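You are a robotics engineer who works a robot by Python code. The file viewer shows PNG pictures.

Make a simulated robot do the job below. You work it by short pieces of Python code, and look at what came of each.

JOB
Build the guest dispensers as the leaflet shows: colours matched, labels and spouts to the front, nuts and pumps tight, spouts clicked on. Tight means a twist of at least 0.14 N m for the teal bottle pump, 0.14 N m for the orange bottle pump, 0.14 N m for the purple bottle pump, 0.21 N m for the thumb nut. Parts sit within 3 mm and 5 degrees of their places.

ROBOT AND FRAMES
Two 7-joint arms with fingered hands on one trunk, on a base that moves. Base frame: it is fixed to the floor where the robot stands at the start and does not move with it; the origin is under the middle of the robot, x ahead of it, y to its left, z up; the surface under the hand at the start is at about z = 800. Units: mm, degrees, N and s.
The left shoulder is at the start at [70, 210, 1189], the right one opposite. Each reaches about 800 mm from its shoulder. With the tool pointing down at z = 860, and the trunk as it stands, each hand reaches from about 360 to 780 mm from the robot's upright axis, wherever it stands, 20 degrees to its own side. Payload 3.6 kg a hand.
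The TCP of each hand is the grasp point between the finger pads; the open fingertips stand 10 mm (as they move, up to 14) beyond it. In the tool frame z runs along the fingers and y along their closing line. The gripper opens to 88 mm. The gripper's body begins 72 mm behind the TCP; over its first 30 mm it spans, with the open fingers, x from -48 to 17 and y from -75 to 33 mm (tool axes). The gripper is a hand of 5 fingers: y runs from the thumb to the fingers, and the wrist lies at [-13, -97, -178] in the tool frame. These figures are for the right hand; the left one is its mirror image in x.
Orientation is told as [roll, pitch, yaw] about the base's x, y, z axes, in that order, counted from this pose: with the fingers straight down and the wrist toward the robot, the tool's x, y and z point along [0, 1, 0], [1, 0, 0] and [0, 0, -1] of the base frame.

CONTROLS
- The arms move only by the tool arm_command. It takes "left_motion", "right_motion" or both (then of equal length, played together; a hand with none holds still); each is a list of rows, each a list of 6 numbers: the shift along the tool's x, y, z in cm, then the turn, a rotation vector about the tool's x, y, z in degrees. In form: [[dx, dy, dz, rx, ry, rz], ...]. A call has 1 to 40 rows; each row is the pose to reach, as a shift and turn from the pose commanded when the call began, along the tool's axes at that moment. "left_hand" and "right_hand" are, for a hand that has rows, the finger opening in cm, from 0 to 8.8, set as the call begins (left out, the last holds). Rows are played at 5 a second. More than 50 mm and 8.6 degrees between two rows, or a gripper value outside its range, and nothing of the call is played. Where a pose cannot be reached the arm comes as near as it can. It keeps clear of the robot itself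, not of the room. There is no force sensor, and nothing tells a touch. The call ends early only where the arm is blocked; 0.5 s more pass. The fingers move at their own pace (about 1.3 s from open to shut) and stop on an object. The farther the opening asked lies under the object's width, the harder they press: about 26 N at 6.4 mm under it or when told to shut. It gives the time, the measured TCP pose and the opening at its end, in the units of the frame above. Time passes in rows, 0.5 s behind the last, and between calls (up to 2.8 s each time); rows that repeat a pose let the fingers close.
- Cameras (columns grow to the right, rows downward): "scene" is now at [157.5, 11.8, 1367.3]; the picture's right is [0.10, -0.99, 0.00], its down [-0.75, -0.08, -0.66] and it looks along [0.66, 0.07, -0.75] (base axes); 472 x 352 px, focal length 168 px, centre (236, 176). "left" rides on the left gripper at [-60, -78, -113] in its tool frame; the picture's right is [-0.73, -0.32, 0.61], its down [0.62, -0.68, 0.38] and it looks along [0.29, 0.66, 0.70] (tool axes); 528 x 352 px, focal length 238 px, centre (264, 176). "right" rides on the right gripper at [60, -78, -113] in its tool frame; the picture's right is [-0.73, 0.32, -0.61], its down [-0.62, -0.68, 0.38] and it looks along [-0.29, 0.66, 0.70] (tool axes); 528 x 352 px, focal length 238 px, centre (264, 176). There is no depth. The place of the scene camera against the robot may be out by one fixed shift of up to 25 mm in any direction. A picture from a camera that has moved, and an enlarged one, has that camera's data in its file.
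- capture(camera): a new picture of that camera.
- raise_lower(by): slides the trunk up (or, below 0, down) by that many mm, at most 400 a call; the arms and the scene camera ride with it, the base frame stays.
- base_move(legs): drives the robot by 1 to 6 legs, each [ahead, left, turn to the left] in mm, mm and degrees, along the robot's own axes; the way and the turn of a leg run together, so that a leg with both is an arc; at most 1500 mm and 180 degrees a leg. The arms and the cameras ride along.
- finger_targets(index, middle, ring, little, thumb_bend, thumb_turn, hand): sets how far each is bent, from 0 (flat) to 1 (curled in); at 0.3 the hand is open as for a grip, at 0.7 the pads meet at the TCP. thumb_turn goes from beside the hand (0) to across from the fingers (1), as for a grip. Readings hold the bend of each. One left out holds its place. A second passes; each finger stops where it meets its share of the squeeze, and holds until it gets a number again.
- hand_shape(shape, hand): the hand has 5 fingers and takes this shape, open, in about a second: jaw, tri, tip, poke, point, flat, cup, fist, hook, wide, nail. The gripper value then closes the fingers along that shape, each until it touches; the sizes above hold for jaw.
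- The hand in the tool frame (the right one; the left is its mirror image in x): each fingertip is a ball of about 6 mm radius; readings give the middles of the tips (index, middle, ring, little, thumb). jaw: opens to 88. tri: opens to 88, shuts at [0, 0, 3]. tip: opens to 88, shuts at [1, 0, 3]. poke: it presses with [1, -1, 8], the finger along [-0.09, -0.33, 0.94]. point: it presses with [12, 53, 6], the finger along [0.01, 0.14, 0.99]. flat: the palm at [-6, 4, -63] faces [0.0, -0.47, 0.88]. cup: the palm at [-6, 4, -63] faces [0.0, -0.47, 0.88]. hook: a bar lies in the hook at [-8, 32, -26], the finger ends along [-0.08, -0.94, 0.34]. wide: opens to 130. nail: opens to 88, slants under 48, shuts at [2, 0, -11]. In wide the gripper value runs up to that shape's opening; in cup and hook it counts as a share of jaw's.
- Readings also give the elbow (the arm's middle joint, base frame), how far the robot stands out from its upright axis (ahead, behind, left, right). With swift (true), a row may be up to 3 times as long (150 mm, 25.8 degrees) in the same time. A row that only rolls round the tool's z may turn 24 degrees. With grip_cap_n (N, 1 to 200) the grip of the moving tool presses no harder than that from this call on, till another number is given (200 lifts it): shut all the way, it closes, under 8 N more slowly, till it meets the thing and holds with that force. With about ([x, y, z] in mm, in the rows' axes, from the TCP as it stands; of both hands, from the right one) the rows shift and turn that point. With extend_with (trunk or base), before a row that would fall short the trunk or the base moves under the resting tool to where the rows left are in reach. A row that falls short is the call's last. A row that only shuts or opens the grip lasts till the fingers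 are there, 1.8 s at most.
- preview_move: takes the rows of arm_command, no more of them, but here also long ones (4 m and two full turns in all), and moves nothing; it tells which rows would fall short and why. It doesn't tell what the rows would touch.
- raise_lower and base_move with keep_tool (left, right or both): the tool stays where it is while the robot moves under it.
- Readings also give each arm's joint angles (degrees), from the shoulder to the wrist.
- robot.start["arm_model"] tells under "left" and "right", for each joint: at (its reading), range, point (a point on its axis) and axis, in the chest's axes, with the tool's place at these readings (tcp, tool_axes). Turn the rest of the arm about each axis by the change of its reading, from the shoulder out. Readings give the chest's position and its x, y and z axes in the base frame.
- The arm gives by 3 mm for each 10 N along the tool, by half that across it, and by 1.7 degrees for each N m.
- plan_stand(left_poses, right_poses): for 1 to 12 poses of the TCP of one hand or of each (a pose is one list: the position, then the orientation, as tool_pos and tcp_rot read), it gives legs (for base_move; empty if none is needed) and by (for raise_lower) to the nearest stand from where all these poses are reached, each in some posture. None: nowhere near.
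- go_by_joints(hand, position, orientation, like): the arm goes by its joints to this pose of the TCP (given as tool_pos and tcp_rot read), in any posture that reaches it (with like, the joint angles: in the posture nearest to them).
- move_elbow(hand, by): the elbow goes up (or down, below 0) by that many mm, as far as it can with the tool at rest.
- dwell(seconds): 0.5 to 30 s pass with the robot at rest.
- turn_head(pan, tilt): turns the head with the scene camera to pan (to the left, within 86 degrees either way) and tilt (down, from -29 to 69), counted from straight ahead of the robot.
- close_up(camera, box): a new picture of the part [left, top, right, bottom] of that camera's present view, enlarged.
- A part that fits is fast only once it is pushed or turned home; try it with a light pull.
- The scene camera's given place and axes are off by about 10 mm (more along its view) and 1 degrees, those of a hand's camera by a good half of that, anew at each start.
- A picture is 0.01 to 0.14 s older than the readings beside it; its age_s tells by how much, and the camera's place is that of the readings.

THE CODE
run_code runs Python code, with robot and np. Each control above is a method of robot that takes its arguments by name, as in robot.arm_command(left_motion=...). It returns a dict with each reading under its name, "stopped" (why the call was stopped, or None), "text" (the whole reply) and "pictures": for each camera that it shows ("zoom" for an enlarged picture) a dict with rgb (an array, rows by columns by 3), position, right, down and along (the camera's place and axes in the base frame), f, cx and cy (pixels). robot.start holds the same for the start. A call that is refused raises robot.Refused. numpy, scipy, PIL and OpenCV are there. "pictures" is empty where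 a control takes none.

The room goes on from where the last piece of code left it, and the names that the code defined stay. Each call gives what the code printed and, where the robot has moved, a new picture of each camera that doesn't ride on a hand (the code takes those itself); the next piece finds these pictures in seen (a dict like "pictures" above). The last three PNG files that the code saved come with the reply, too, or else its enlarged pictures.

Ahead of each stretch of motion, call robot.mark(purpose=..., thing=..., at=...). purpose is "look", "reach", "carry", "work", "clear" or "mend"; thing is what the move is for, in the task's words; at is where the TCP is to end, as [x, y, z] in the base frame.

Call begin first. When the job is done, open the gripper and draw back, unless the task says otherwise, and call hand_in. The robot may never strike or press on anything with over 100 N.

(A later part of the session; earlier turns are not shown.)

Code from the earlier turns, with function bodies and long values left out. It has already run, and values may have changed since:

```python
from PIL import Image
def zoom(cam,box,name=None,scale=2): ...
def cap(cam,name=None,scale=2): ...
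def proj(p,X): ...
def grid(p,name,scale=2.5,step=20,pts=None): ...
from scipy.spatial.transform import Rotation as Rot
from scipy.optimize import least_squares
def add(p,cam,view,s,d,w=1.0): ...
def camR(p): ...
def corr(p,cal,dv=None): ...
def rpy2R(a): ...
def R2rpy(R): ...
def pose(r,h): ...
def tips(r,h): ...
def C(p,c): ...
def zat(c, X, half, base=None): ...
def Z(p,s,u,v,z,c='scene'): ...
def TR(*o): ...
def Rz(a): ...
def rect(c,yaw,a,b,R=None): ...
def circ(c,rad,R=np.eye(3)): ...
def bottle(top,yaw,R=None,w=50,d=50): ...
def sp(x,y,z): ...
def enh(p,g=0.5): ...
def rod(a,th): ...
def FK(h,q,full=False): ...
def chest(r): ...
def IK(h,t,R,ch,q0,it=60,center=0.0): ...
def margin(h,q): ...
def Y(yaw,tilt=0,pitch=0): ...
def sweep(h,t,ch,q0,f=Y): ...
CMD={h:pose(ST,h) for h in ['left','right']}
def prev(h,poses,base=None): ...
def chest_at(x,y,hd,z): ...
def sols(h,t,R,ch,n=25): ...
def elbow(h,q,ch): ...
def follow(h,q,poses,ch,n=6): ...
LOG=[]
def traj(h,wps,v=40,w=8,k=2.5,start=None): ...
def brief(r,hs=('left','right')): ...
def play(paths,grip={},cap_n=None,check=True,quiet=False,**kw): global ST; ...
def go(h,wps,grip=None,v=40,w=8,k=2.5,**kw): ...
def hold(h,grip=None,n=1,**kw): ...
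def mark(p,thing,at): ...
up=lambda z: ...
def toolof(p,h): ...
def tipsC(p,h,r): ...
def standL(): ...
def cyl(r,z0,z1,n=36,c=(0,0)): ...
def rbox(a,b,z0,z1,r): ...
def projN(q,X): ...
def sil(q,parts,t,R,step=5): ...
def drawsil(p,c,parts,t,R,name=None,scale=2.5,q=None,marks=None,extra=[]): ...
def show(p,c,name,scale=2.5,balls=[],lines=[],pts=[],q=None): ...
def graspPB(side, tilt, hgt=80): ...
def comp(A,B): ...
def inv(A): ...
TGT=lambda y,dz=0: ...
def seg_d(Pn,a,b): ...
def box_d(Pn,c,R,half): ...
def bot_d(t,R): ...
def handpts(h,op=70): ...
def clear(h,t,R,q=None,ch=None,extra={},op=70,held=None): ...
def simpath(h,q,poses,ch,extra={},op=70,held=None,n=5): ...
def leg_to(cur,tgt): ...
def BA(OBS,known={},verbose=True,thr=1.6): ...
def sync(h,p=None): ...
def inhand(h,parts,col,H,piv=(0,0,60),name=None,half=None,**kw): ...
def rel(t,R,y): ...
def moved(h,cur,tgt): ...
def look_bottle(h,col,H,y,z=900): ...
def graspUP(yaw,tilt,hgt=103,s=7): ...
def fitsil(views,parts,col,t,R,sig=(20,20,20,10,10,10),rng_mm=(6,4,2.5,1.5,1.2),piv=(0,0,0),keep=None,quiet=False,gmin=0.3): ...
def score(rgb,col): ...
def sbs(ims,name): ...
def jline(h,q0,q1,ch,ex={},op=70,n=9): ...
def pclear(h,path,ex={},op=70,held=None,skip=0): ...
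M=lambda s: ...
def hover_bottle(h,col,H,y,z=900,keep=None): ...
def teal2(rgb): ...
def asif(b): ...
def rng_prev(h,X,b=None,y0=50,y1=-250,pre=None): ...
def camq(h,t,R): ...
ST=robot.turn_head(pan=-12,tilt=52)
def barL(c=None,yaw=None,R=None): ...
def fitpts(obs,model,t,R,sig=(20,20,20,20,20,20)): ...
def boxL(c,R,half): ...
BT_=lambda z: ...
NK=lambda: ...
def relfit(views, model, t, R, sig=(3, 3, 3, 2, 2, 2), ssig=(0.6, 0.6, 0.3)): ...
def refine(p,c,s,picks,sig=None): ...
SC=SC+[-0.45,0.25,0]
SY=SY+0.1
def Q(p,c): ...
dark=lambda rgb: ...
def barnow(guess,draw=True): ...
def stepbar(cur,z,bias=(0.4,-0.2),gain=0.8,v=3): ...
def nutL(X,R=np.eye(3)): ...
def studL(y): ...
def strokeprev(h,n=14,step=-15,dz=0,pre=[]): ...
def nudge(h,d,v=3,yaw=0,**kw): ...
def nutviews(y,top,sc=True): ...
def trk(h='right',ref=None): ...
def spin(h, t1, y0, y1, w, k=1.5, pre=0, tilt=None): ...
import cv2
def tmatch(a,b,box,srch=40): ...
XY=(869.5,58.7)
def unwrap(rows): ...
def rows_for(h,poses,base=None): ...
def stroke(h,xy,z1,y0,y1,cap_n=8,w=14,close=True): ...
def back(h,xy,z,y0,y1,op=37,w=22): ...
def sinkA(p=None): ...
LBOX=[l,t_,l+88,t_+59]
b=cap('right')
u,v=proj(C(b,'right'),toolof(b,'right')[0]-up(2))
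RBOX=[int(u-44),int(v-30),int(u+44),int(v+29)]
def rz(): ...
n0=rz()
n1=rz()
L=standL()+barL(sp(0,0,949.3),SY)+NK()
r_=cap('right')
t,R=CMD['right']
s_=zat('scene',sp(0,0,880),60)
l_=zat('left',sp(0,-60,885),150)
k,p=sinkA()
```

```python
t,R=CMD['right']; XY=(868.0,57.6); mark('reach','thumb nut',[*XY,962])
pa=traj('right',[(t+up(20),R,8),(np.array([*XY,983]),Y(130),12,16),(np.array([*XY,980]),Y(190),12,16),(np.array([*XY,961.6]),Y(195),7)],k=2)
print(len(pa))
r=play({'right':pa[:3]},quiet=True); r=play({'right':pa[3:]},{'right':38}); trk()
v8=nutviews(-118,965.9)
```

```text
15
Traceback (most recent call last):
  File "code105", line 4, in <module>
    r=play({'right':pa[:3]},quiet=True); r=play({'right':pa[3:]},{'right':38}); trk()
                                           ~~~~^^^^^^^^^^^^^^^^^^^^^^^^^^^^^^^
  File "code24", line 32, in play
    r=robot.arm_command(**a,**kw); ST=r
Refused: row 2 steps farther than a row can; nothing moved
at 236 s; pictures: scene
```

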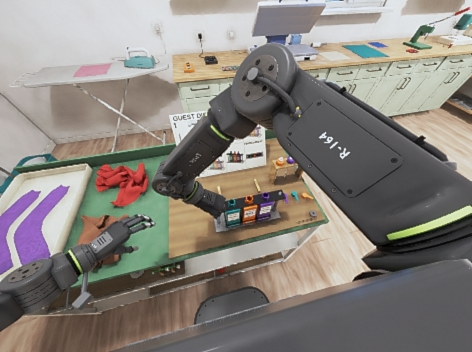

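```python
print(CMD['right'][0], np.degrees(np.arctan2(CMD['right'][1][1,1],CMD['right'][1][0,1])))
r=go('right',[(np.array([880,58,984]),Y(100),12,8.3),(np.array([*XY,982]),Y(140),12,8.3),(np.array([*XY,978]),Y(180),12,8.3),(np.array([*XY,961.6]),Y(195),7)],grip=38,k=2); trk()
v8=nutviews(-118,965.9)
```

```text
[893.1  58.7 976.5] 70.98397449941625
t=239.8 stopped=None
 right: [867.   55.8 962.8] rpy [-0.2, 0.2, -165.1] err [-1.  -1.8  1.2] [0.24, -0.14, -0.1] w=37.3 q=[98, 14, -134, 121, -150, 63, -60]
 right joints allow a turn about the tool's z of: [360.0, -70.0]
yaw 194.9 actual [867.4  56.2 963.1] cmd [868.   57.6 961.6] err [-0.6 -1.4  1.5] w 37.3 chest [1283.1, 45.5, 1310.4] [-0.002, -0.0013]
at 240 s; pictures: scene, z1.png, z2.png, z3.png
```

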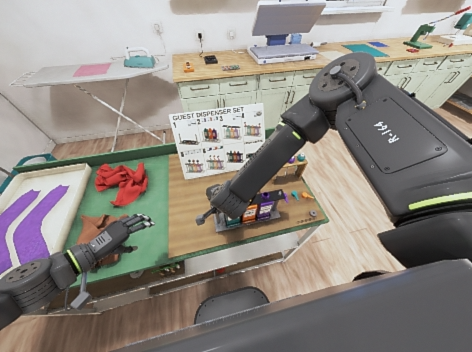

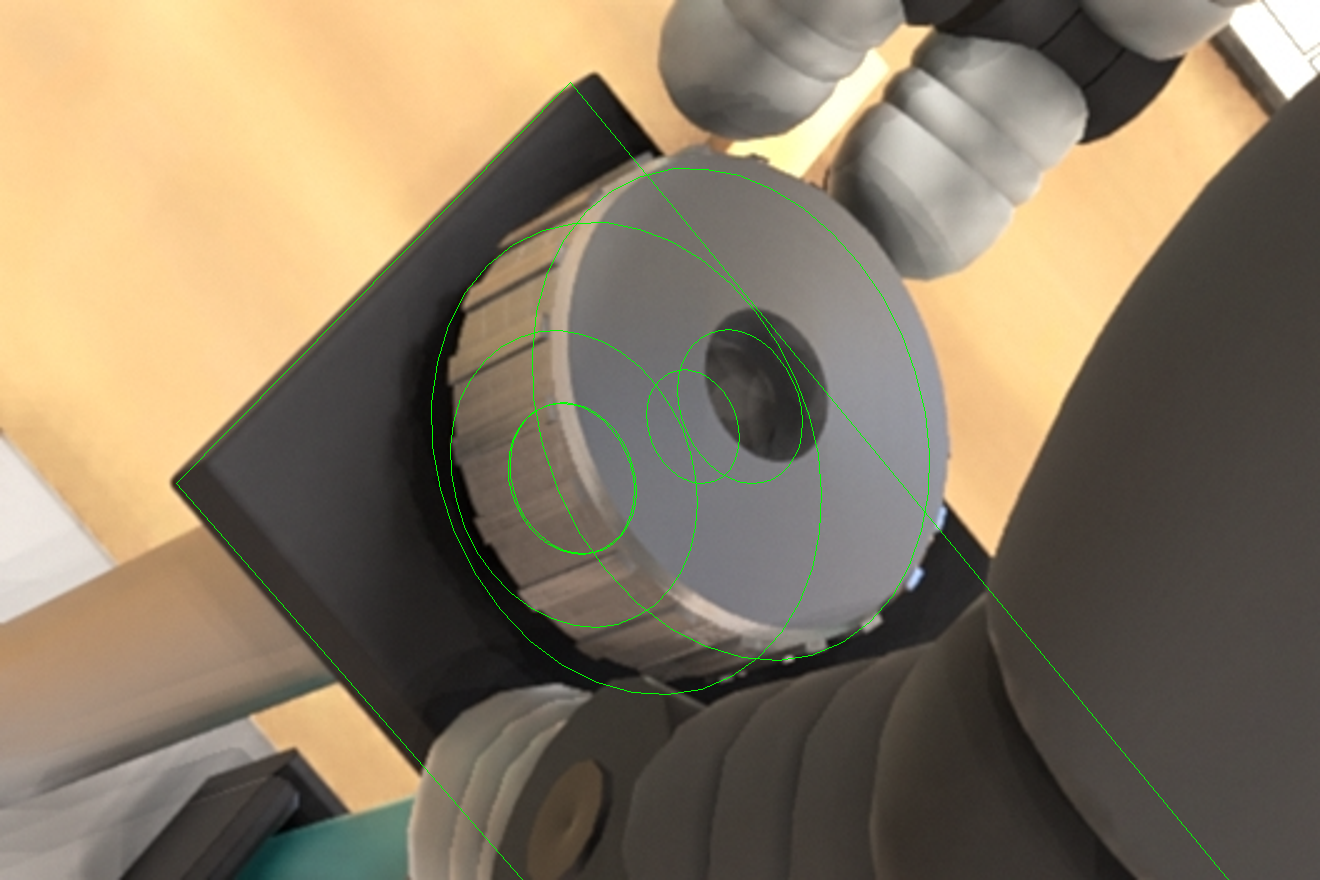

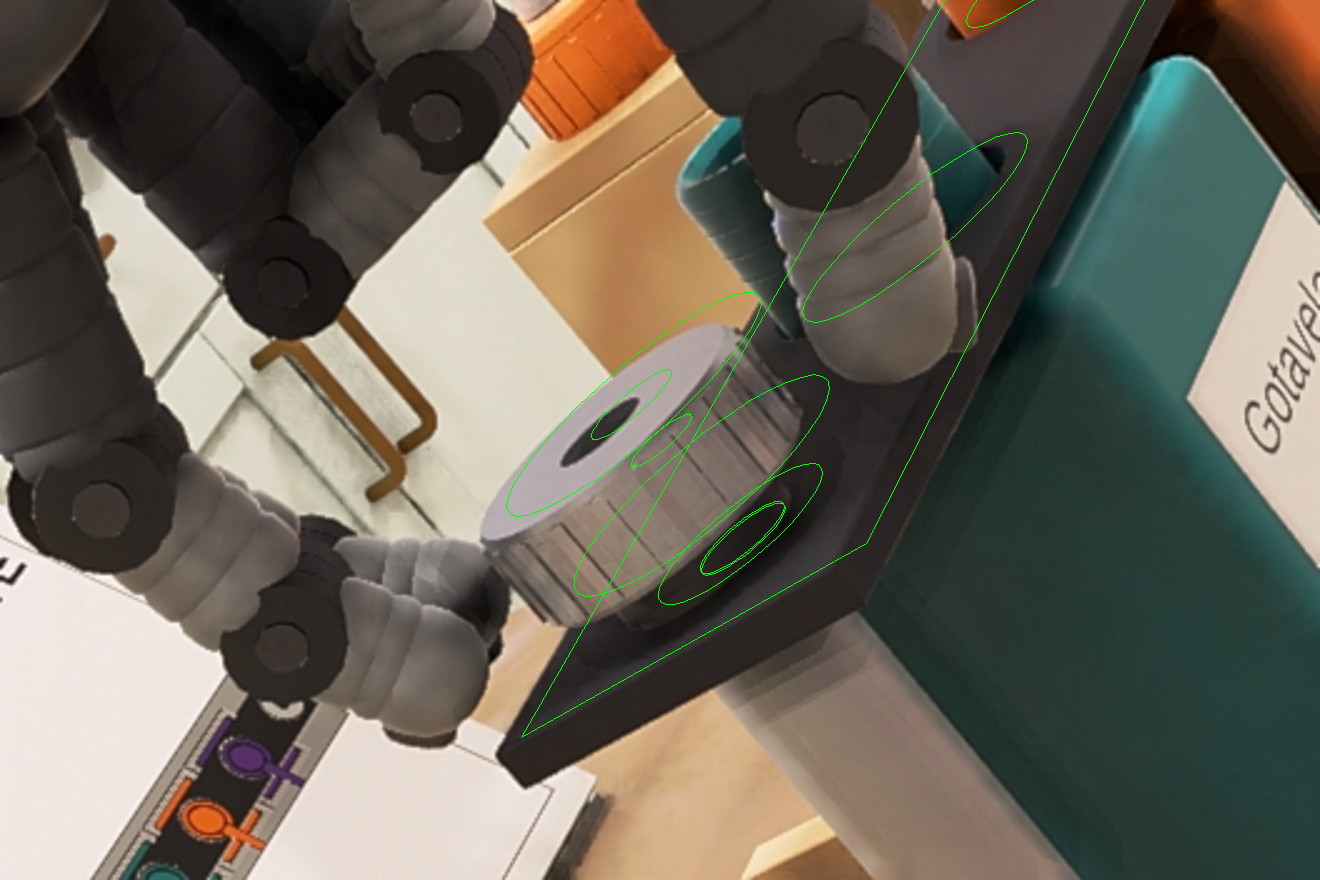

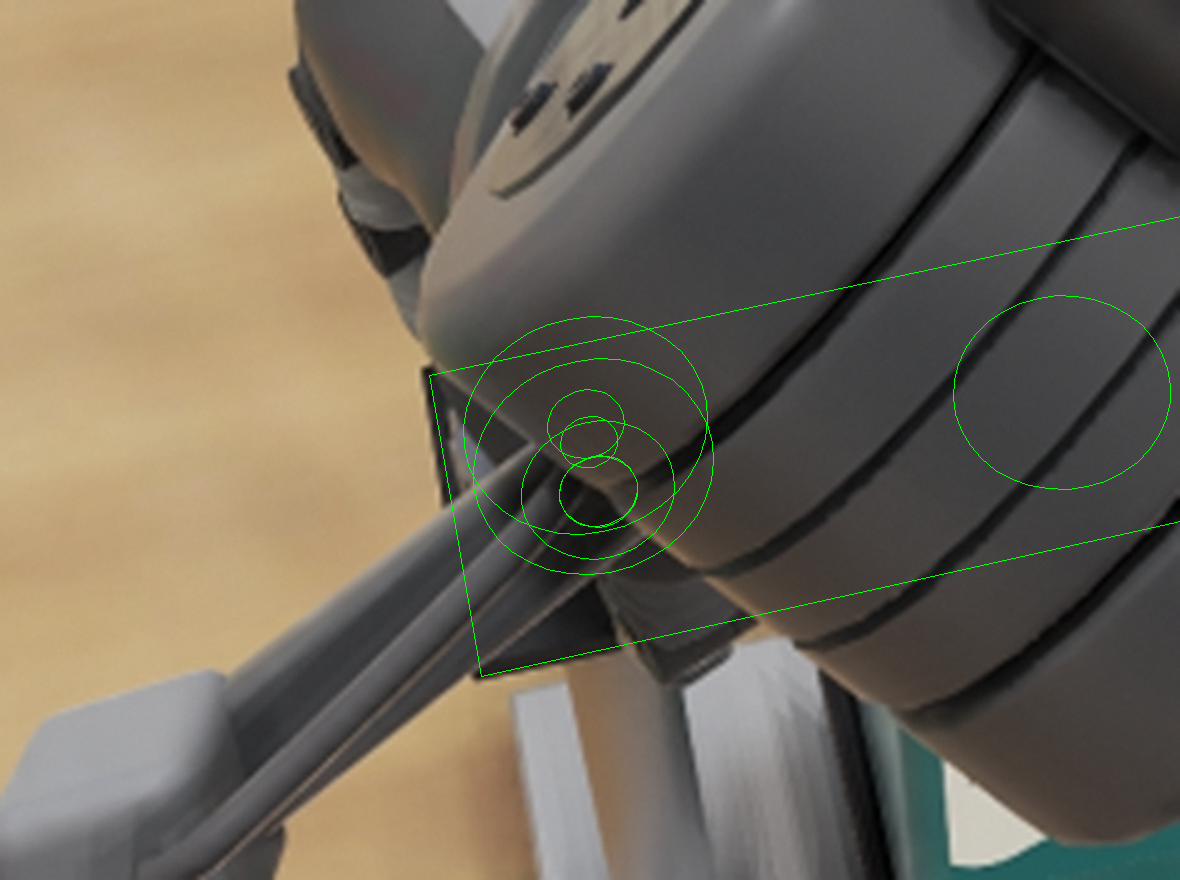

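```python
r_=cap('right'); show(r_,'right','z1.png')
n2=rz(); sbs([show(n0,'right','t.png',1.5),show(n2,'right','t.png',1.5)],'z2.png')
d,s=tmatch(n0,n2,(630,270,830,520)); print(d,s)
def ray_tool(p,c,u,v,s=1):
    q=C(p,c); t,R=toolof(p,c); d=q['along']+q['right']*(u/s-q['cx'])/q['f']+q['down']*(v/s-q['cy'])/q['f']; return R.T@(q['position']-t),R.T@d
def at_tz(p,c,u,v,z,s=1):
    o,d=ray_tool(p,c,u,v,s); return o+d*(z-o[2])/d[2]
for z in (-2,-3,-4): print(z,at_tz(n0,'right',437,238,z,1.5),at_tz(n2,'right',437*2.5/1.5+d[0],238*2.5/1.5+d[1],z,2.5))
```

```text
[17.6 21.4] 0.9795236587524414
-2 [ 0.1  1.4 -2. ] [-1.   1.1 -2. ]
-3 [ 0.7  0.6 -3. ] [-0.5  0.3 -3. ]
-4 [ 1.2 -0.1 -4. ] [ 0.  -0.4 -4. ]
at 240 s; pictures: z1.png, z2.png
```

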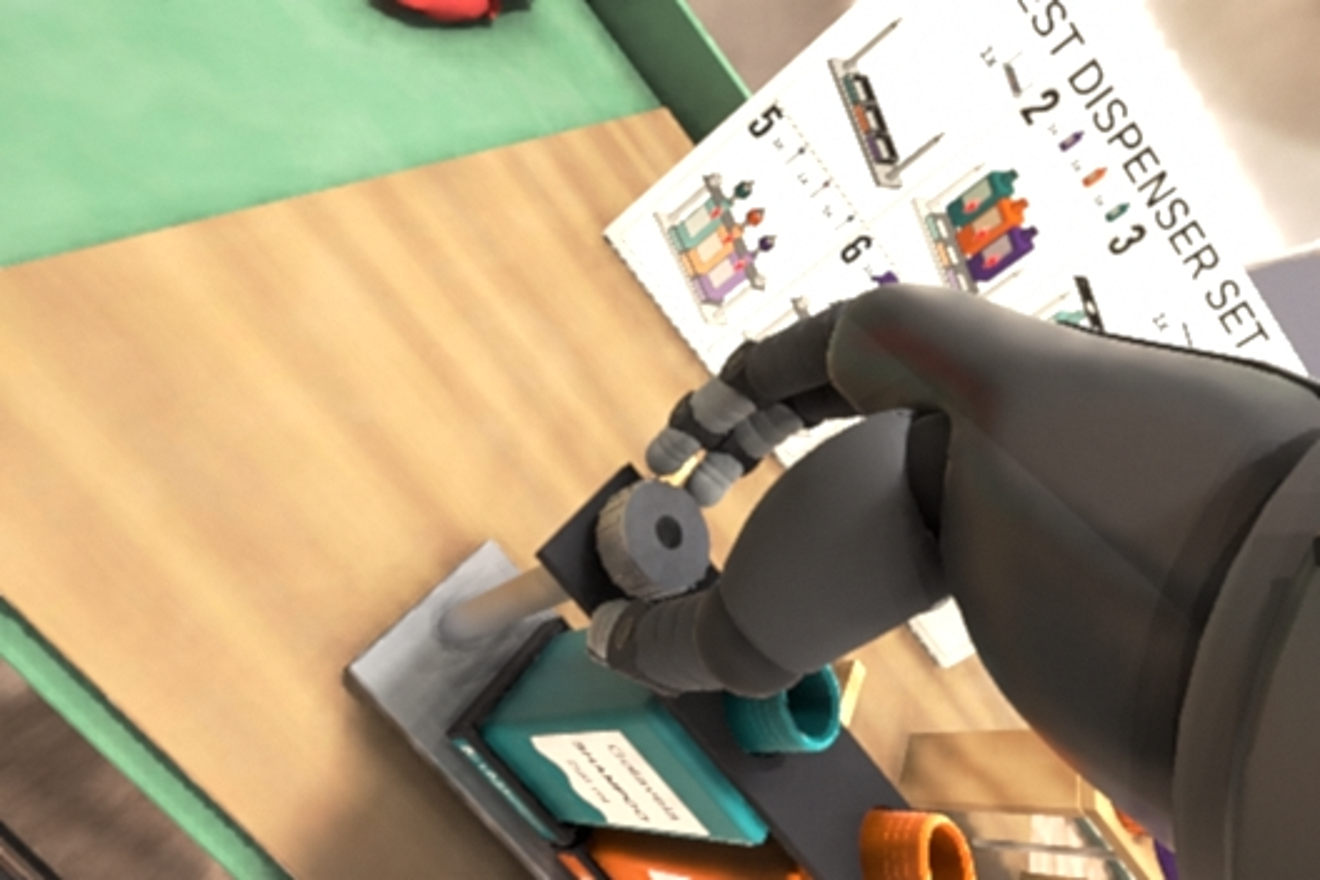

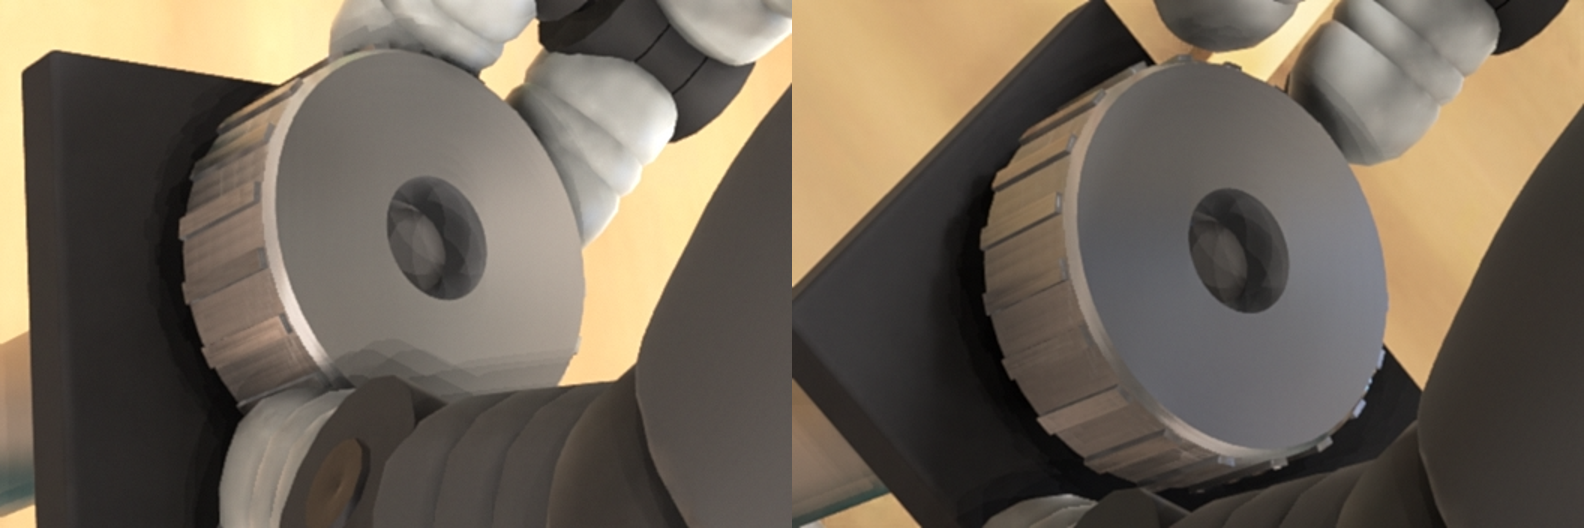

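```python
def snap(h='right'):
    return [zoom(h,[i*176,int(j*117.3),i*176+176,int(j*117.3)+117]) for i in range(3) for j in range(3)]
LA,LB=np.array([619,0,814.]),np.array([469,0,1079.]); LN=np.cross(LB-LA,[0,1,0]); LN/=np.linalg.norm(LN)
def hitbox(o,d,lo,hi):
    with np.errstate(divide='ignore',invalid='ignore'): a=(np.array(lo)-o)/d; b=(np.array(hi)-o)/d
    t0=np.minimum(a,b).max(); t1=np.maximum(a,b).min(); return t0 if t1>=t0>0 else None
def dyaw(s1,s2,h='right',dbg=None):
    T=toolof(s1[0],h); X=[];U=[];Q=[];K=[]
    for ti,(a,b) in enumerate(zip(s1,s2)):
        q=C(a,h); g1=cv2.GaussianBlur(cv2.cvtColor(a['rgb'],cv2.COLOR_RGB2GRAY),(0,0),1.2); g2=cv2.GaussianBlur(cv2.cvtColor(b['rgb'],cv2.COLOR_RGB2GRAY),(0,0),1.2)
        e=cv2.cornerMinEigenVal(g1,11,3); f=cv2.goodFeaturesToTrack(g1,80,0.02,14,blockSize=11)
        if f is None: continue
        g2=np.clip(g2*(g1.mean()/g2.mean()),0,255).astype(np.uint8)
        f2,st,er=cv2.calcOpticalFlowPyrLK(g1,g2,f,None,winSize=(25,25),maxLevel=3)
        for u,u2,ok in zip(f[:,0],f2[:,0],st[:,0]):
            if not ok or e[int(u[1]),int(u[0])]<1.5e-4 or min(u[0],u[1],528-u[0],352-u[1])<14: continue
            u=u+.5;u2=u2+.5; o=q['position']; d=q['along']+q['right']*(u[0]-q['cx'])/q['f']+q['down']*(u[1]-q['cy'])/q['f']
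            ot,dt=T[1].T@(o-T[0]),T[1].T@d
            if hitbox(ot,dt,(-55,-62,-200),(26,62,-12)) or hitbox(ot,dt,(-28,-38,-30),(22,38,12)): continue
            os_,ds=Rz(-SY)@(o-[SC[0],SC[1],0]),Rz(-SY)@d; s=hitbox(os_,ds,(-25,-134,823),(25,134,955)) ; kind=0
            if s is None:
                s=(LA-o)@LN/(d@LN); Pp=o+s*d; kind=1
                if not(s>0 and 814<Pp[2]<1079 and -75<Pp[1]<349):
                    s=(811.5-o[2])/d[2]; Pp=o+s*d; kind=2
                    if not(s>0 and 540<Pp[0]<1000 and -700<Pp[1]<520): s=1800; kind=3
            X.append(o+s*d);U.append(u2);Q.append(q);K.append(kind)
    X=np.array(X);U=np.array(U);K=np.array(K); Rr=np.array([[q['right'],q['down'],q['along']] for q in Q]); ff=np.array([[q['f'],q['cx'],q['cy']] for q in Q]); o=Q[0]['position']
    def res(x):
        Rm=Rot.from_rotvec(np.radians(x[3:])).as_matrix(); Xc=np.einsum('nij,nj->ni',Rr,(X-T[0]-x[:3])@Rm+T[0]-o); return np.r_[((Xc[:,:2]/Xc[:,2:]*ff[:,:1]+ff[:,1:])-U).ravel()/0.2,x[:3]/3]
    s=least_squares(res,np.zeros(6),loss='soft_l1'); s=least_squares(res,s.x,loss='cauchy'); sd=np.sqrt(np.diag(np.linalg.inv(s.jac.T@s.jac)))
    print('n',np.bincount(K,minlength=4),'inl %.2f'%(np.abs(s.fun)<2).mean(),'shift',s.x[:3].round(2).tolist(),'turn',s.x[3:].round(3).tolist(),'sd',sd[5].round(3),'-> %.2f N m'%(-s.x[5]/1.7)); return s.x
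S0=snap(); l0=zoom('left',LBOX)
mark('work','thumb nut',[*XY,962.5])
hold('right',0,1,cap_n=16,quiet=True); print(ST['right_fingertips'],ST['right_gripper_width']); S1=snap(); n3=rz(); dyaw(S0,S1)
r=go('right',[(CMD['right'][0],Y(183))],w=4,k=1); print(ST['right_fingertips']); n4=rz(); l1=zoom('left',LBOX)
sbs([show(n3,'right','t.png',1.5),show(n4,'right','t.png',1.5)],'z1.png'); sbs([show(l0,'left','t.png',1.5),show(l1,'left','t.png',1.5)],'z2.png')
```

```text
[[7.1, 14.9, 3.7], [-7.6, 15.4, 2.6], [-20.6, -5.3, -50.4], [-30.0, -6.1, -55.0], [-0.1, -17.1, 2.7]] 19.9
n [ 6 41 23  2] inl 0.92 shift [0.12, 0.01, -0.24] turn [-0.008, -0.042, -0.014] sd 0.007 -> 0.01 N m
t=242.9 stopped=None
 right: [866.7  55.5 962.9] rpy [0.0, 0.1, -176.7] err [-1.3 -2.1  1.3] [0.01, -0.1, 0.3] w=17.1 q=[96, 12, -131, 120, -144, 71, -54]
 right joints allow a turn about the tool's z of: [360.0, -80.0]
[[7.0, 15.5, 2.4], [-7.2, 14.4, 3.1], [-20.9, -4.4, -55.7], [-31.3, -4.0, -59.9], [-2.4, -17.2, 1.6]]
at 243 s; pictures: scene, z1.png, z2.png
```

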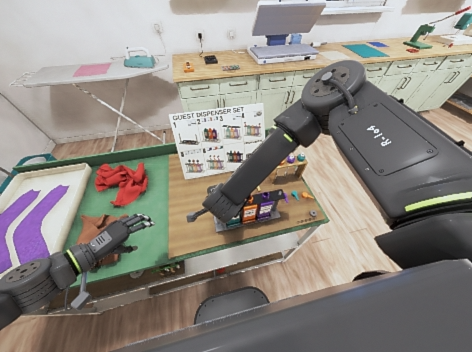

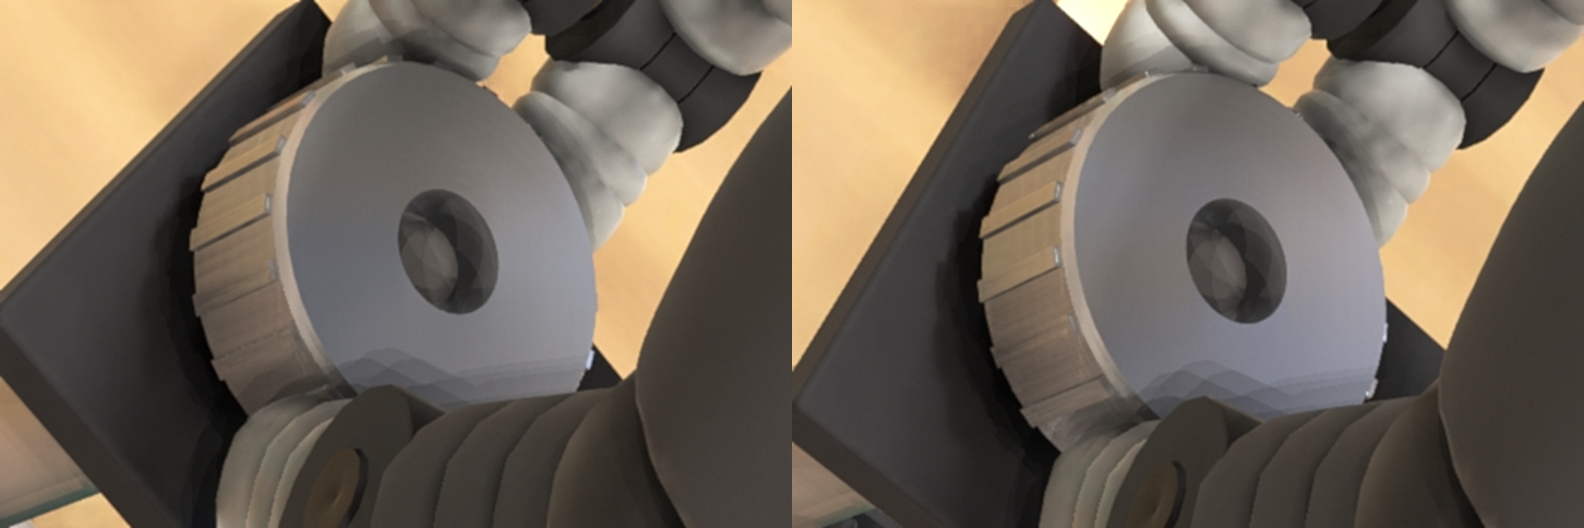

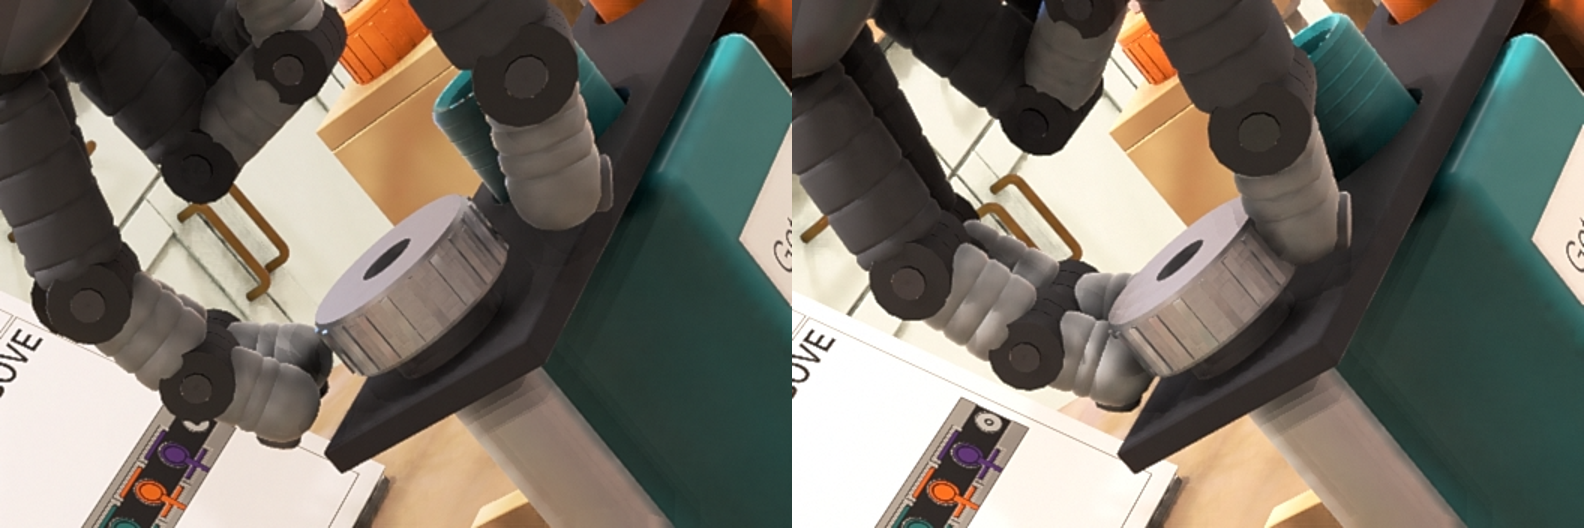

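```python
r=go('right',[(CMD['right'][0],Y(173))],w=4,k=1); print(ST['right_fingertips']); n5=rz(); l2=zoom('left',LBOX); S2=snap()
sbs([show(n4,'right','t.png',1.5),show(n5,'right','t.png',1.5)],'z1.png'); sbs([show(l0,'left','t.png',1.5),show(l2,'left','t.png',1.5)],'z2.png'); sinkA(l2)
```

```text
t=244.4 stopped=None
 right: [867.5  57.  961.9] rpy [-0.2, 0.0, 173.2] err [-0.5 -0.6  0.3] [0.2, -0.02, 0.2] w=15.9 q=[94, 11, -128, 118, -139, 78, -48]
 right joints allow a turn about the tool's z of: [360.0, -90.0]
[[8.1, 14.8, 4.5], [-9.6, 13.6, 2.8], [-20.9, -4.4, -55.7], [-31.3, -4.0, -59.9], [-2.4, -17.2, 1.6]]
sunk 4.18 mm, side 0.29 ref [-15.1   7.3] vs leaflet [-17.1  15.6] scores 0.87 0.99
at 244 s; pictures: scene, z1.png, z2.png
```

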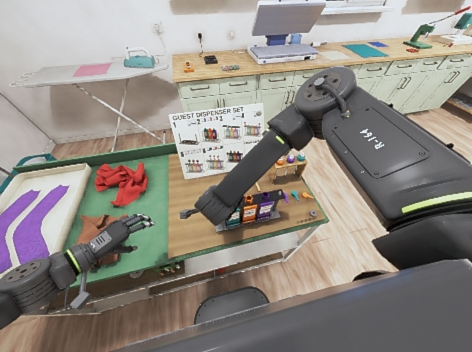

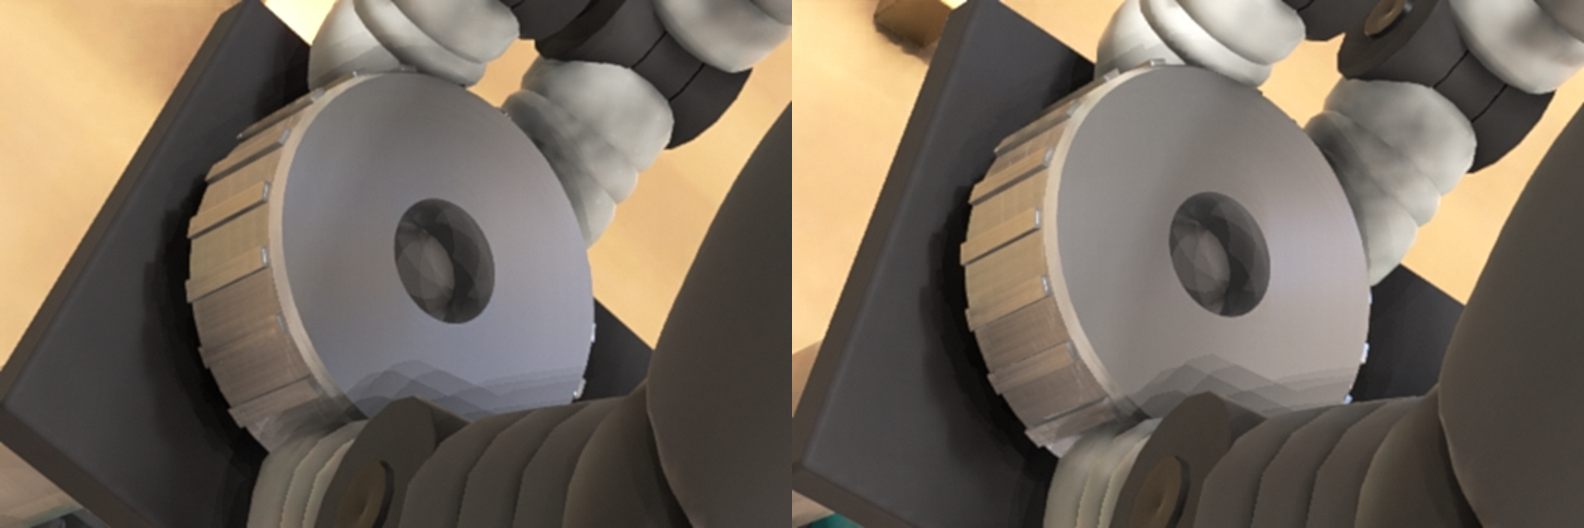

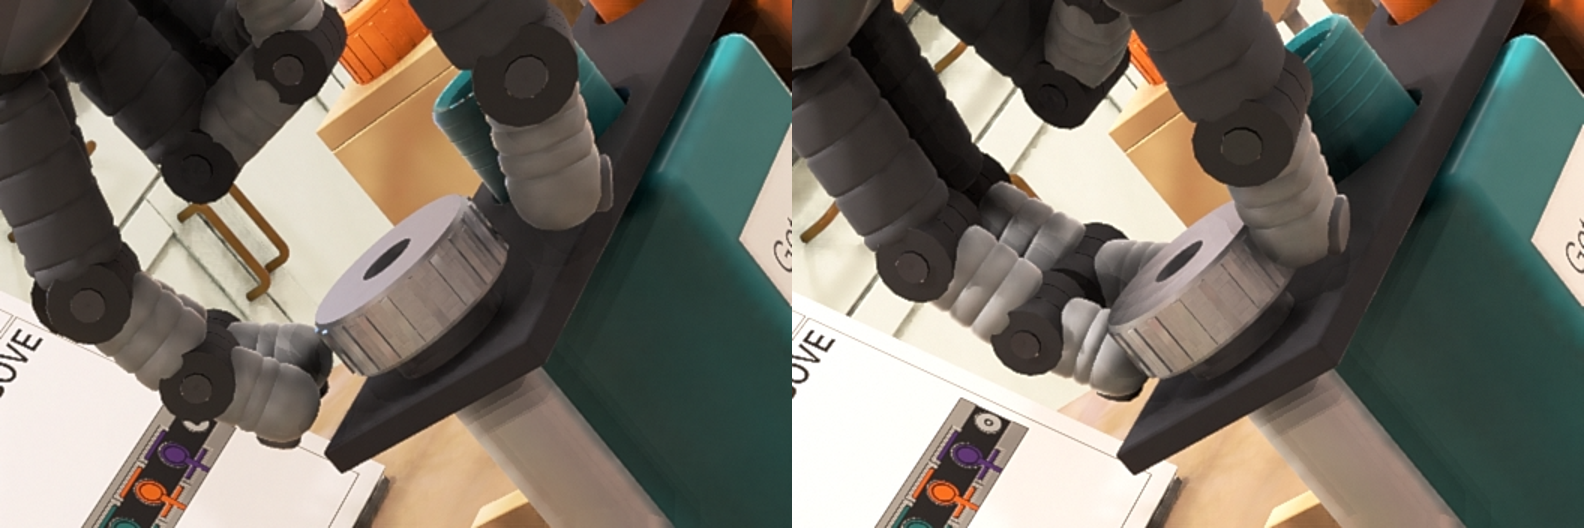

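```python
hold('right',38,2,quiet=True); S3=snap(); x=dyaw(S2,S3); print(ST['right_tcp_rot'],ST['right_fingertips'])
l3=zoom('left',LBOX); sbs([show(l0,'left','t.png',1.5),show(l3,'left','t.png',1.5)],'z2.png'); k=sinkA(l3)
```

```text
n [ 1 80  5  0] inl 0.95 shift [-0.25, -1.29, 0.26] turn [-0.299, 0.022, -0.285] sd 0.016 -> 0.17 N m
[0.1, -0.1, 173.1] [[7.5, 25.2, 3.1], [-7.2, 25.0, 3.4], [-20.8, -5.3, -46.4], [-30.3, -6.6, -53.6], [-0.6, -26.7, 2.2]]
sunk 4.23 mm, side 0.23 ref [-14.1   2.4] vs leaflet [-17.3  12. ] scores 0.98 0.99
at 246 s; pictures: scene, z2.png
```

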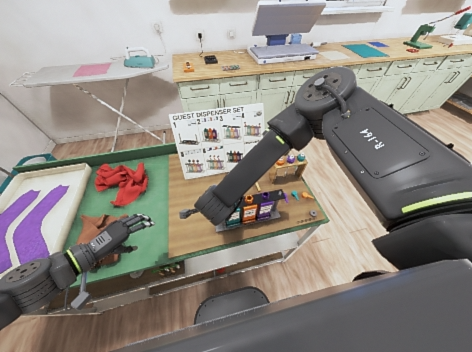

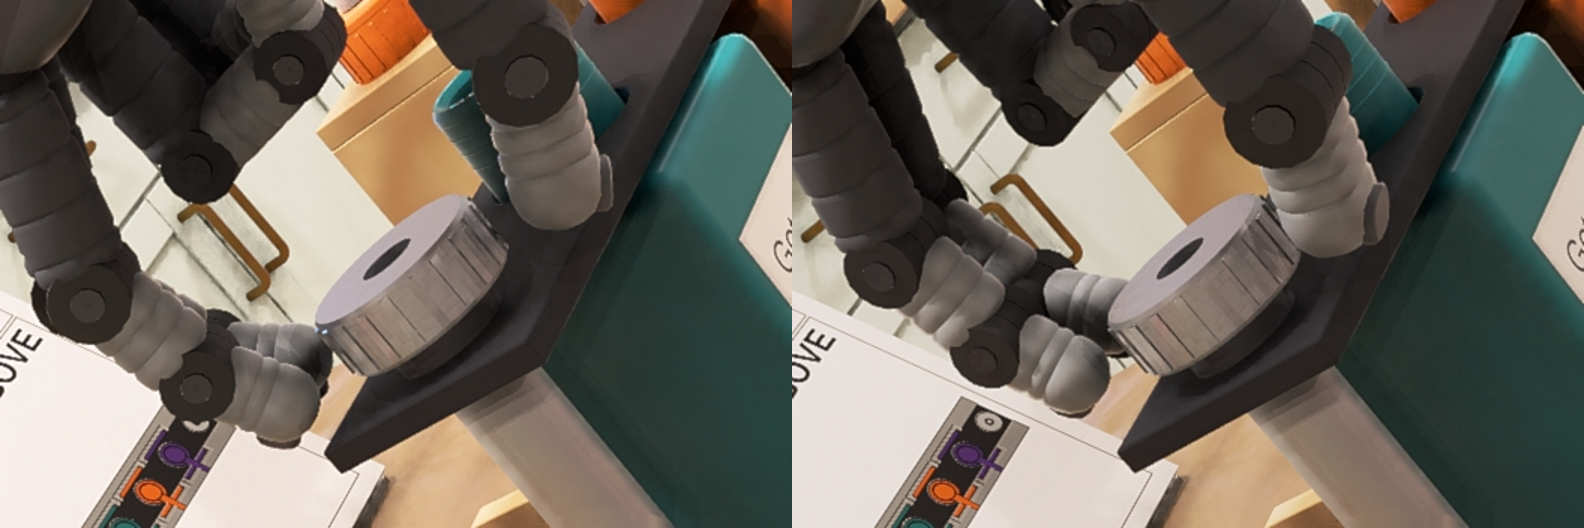

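```python
def nutintool(z=-3,ref=None):
    n=rz(); d,s=tmatch(n0,n,(630,270,830,520)); X=at_tz(n,'right',437*2.5/1.5+d[0],238*2.5/1.5+d[1],z,2.5); print('nut in tool',X.round(2).tolist(),'%.2f'%s); return X,n
X,_=nutintool()
for cm,rd in LOG[-5:]: print(rd['time'],rd['chest position'],rd['chest axes'][2],rd['right_joint angles'])
t,R=CMD['right']
r=go('right',[(t+[0,-0.7,0],Y(198))],w=12,k=1); X,n6=nutintool()
```

```text
nut in tool [-0.45, -1.34, -3.0] 0.96
239.8 [1283.1, 45.5, 1310.4] [-0.002, -0.0013, 1.0] [97.8, 14.3, -133.7, 121.0, -149.6, 62.6, -60.4]
241.5 [1283.0, 45.3, 1310.3] [-0.0021, -0.0014, 1.0] [97.7, 14.3, -133.7, 121.0, -149.6, 62.7, -60.4]
242.9 [1283.4, 45.2, 1310.3] [-0.0018, -0.0015, 1.0] [95.5, 12.4, -130.6, 119.6, -144.0, 71.0, -53.9]
244.4 [1283.6, 47.4, 1310.3] [-0.0016, -0.0009, 1.0] [93.6, 10.6, -128.0, 117.9, -139.1, 77.7, -48.1]
246.0 [1282.1, 45.0, 1310.5] [-0.002, -0.0013, 1.0] [93.5, 10.7, -127.8, 117.9, -139.0, 77.8, -47.8]
t=247.3 stopped=None
 right: [867.5  56.4 963.1] rpy [-0.3, 0.2, -162.1] err [-0.5 -0.5  1.5] [0.35, -0.1, -0.1] w=38.4 q=[97, 16, -133, 121, -151, 61, -64]
 right joints allow a turn about the tool's z of: [360.0, -60.0]
nut in tool [0.4, -1.35, -3.0] 0.97
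at 247 s; pictures: scene, 650_zoom.png, 653_zoom.png
```

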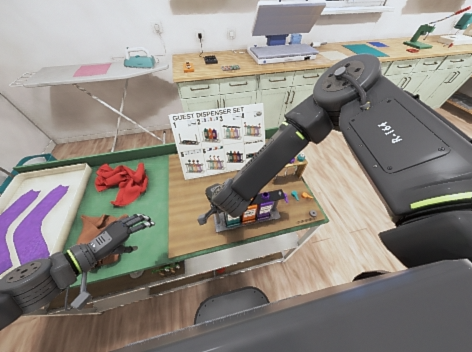

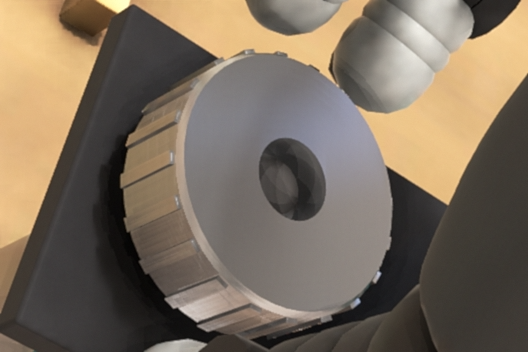

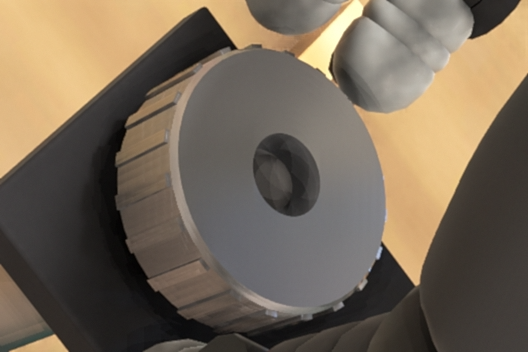

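```python
t,R=CMD['right']; r=go('right',[(t+R@[1.3,-0.7,0],R)],v=2,k=0.5,quiet=True); X,n6=nutintool(); l4=zoom('left',LBOX)
hold('right',0,1,cap_n=26,quiet=True); print(ST['right_fingertips'],ST['right_gripper_width']); X,n7=nutintool()
r=go('right',[(CMD['right'][0],Y(184))],w=4,k=1); print(ST['right_fingertips']); X,n8=nutintool(); l5=zoom('left',LBOX); S2=snap()
sbs([show(n7,'right','t.png',1.5),show(n8,'right','t.png',1.5)],'z1.png'); sbs([show(l4,'left','t.png',1.5),show(l5,'left','t.png',1.5)],'z2.png'); k=sinkA(l5)
```

```text
nut in tool [-1.71, -0.64, -3.0] 0.97
[[7.7, 14.0, 3.2], [-7.9, 15.4, 3.1], [-21.3, -3.5, -53.6], [-31.0, -5.1, -58.7], [0.2, -17.3, 2.0]] 18.4
nut in tool [-2.12, -0.08, -3.0] 0.98
t=252.5 stopped=None
 right: [870.3  53.  961.9] rpy [-0.1, -0.1, -175.9] err [ 1.2 -2.9  0.3] [0.09, 0.11, 0.1] w=16.2 q=[91, 15, -126, 119, -146, 74, -59]
 right joints allow a turn about the tool's z of: [360.0, -80.0]
[[9.9, 13.2, 3.3], [-8.3, 15.6, 1.9], [-21.9, -3.3, -54.7], [-31.4, -4.1, -59.5], [-3.8, -16.3, 2.4]]
nut in tool [-2.69, 0.53, -3.0] 0.97
sunk 4.18 mm, side 0.13 ref [-13.8   6.3] vs leaflet [-15.9  15. ] scores 0.98 0.99
at 252 s; pictures: scene, z1.png, z2.png
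```

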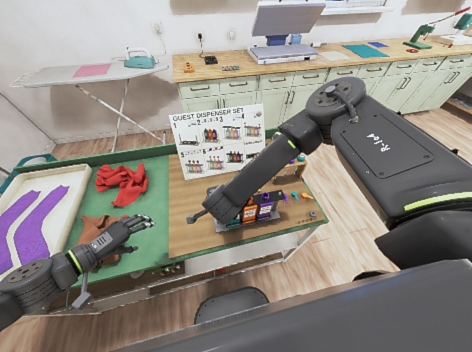

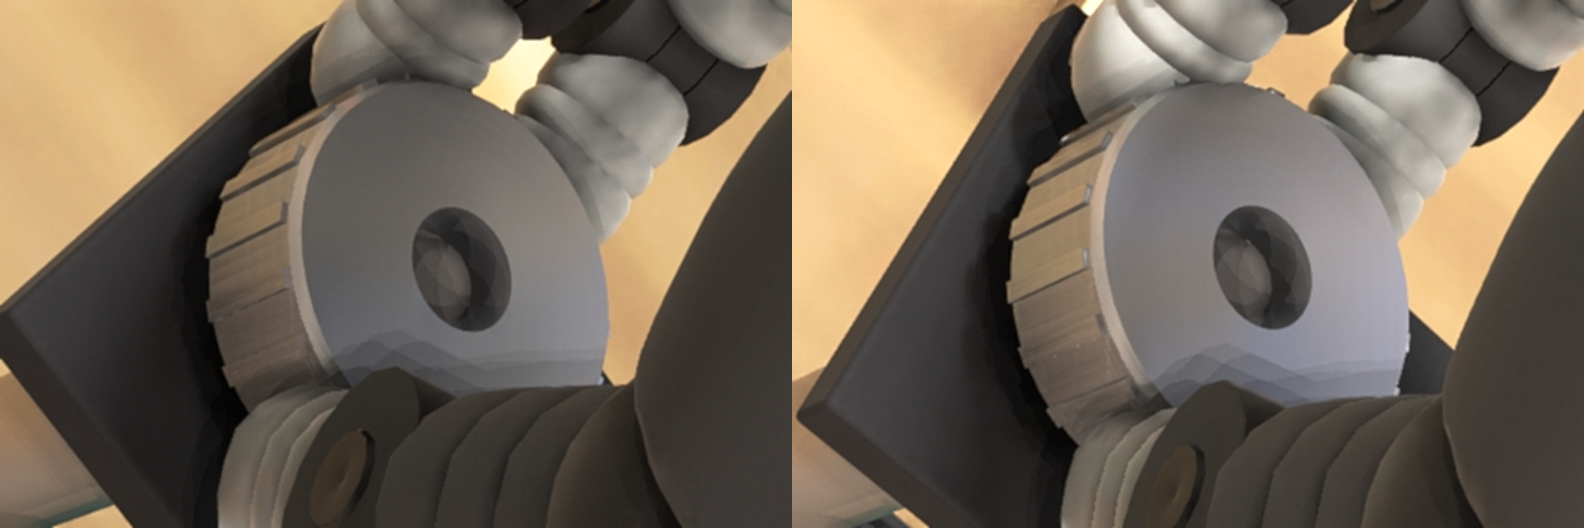

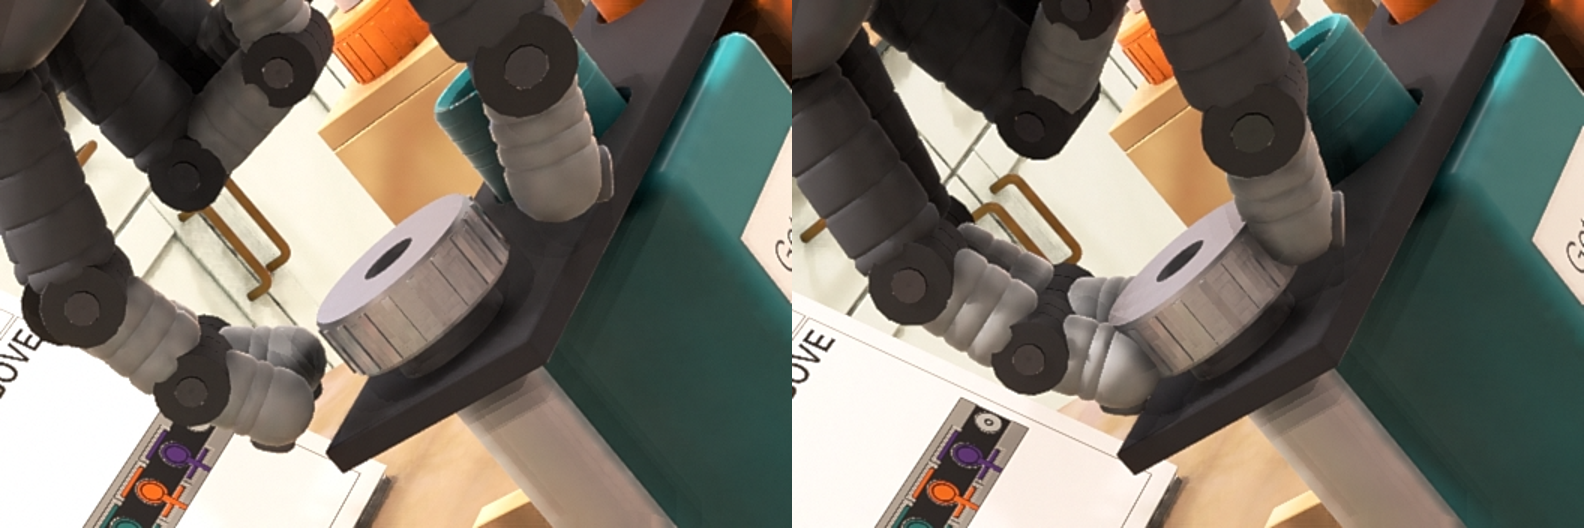

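```python
r=go('right',[(CMD['right'][0],Y(178))],w=4,k=0.5); print(ST['right_fingertips'],ST['chest position'],ST['right_joint angles']); X,n9=nutintool(); S2=snap()
hold('right',38,2,quiet=True); S3=snap(); x=dyaw(S2,S3); print(ST['chest position'],ST['right_joint angles']); X,n10=nutintool()
l6=zoom('left',LBOX); k=sinkA(l6)
sbs([show(n9,'right','t.png',1.5),show(n10,'right','t.png',1.5)],'z1.png')
sbs([Image.fromarray(i['rgb'][110:270,190:360]).resize((850,800),Image.BICUBIC) for i in (l4,l6)],'z2.png')
```

```text
t=253.4 stopped=None
 right: [868.8  54.  962.8] rpy [-0.2, -0.3, 178.5] err [-0.3 -1.9  1.2] [0.21, 0.29, 0.5] w=16.3 q=[93, 12, -128, 119, -143, 76, -52]
 right joints allow a turn about the tool's z of: [360.0, -80.0]
[[6.0, 15.6, 3.0], [-7.6, 15.2, 2.8], [-21.9, -3.3, -54.7], [-31.4, -4.1, -59.5], [-3.8, -16.3, 2.4]] [1282.0, 45.0, 1311.9] [92.7, 12.2, -127.7, 118.9, -142.6, 76.3, -52.3]
nut in tool [-2.63, 0.04, -3.0] 0.97
n [ 0 70  5  0] inl 0.98 shift [0.35, 0.33, 0.32] turn [0.09, -0.029, -0.465] sd 0.013 -> 0.27 N m
[1283.3, 46.0, 1311.9] [92.7, 12.1, -127.6, 118.7, -142.2, 76.5, -52.2]
nut in tool [-2.12, 0.19, -3.0] 0.96
sunk 4.25 mm, side -0.02 ref [-14.3   2.8] vs leaflet [-17.4  12.2] scores 0.98 0.99
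at 255 s; pictures: scene, z1.png, z2.png
```

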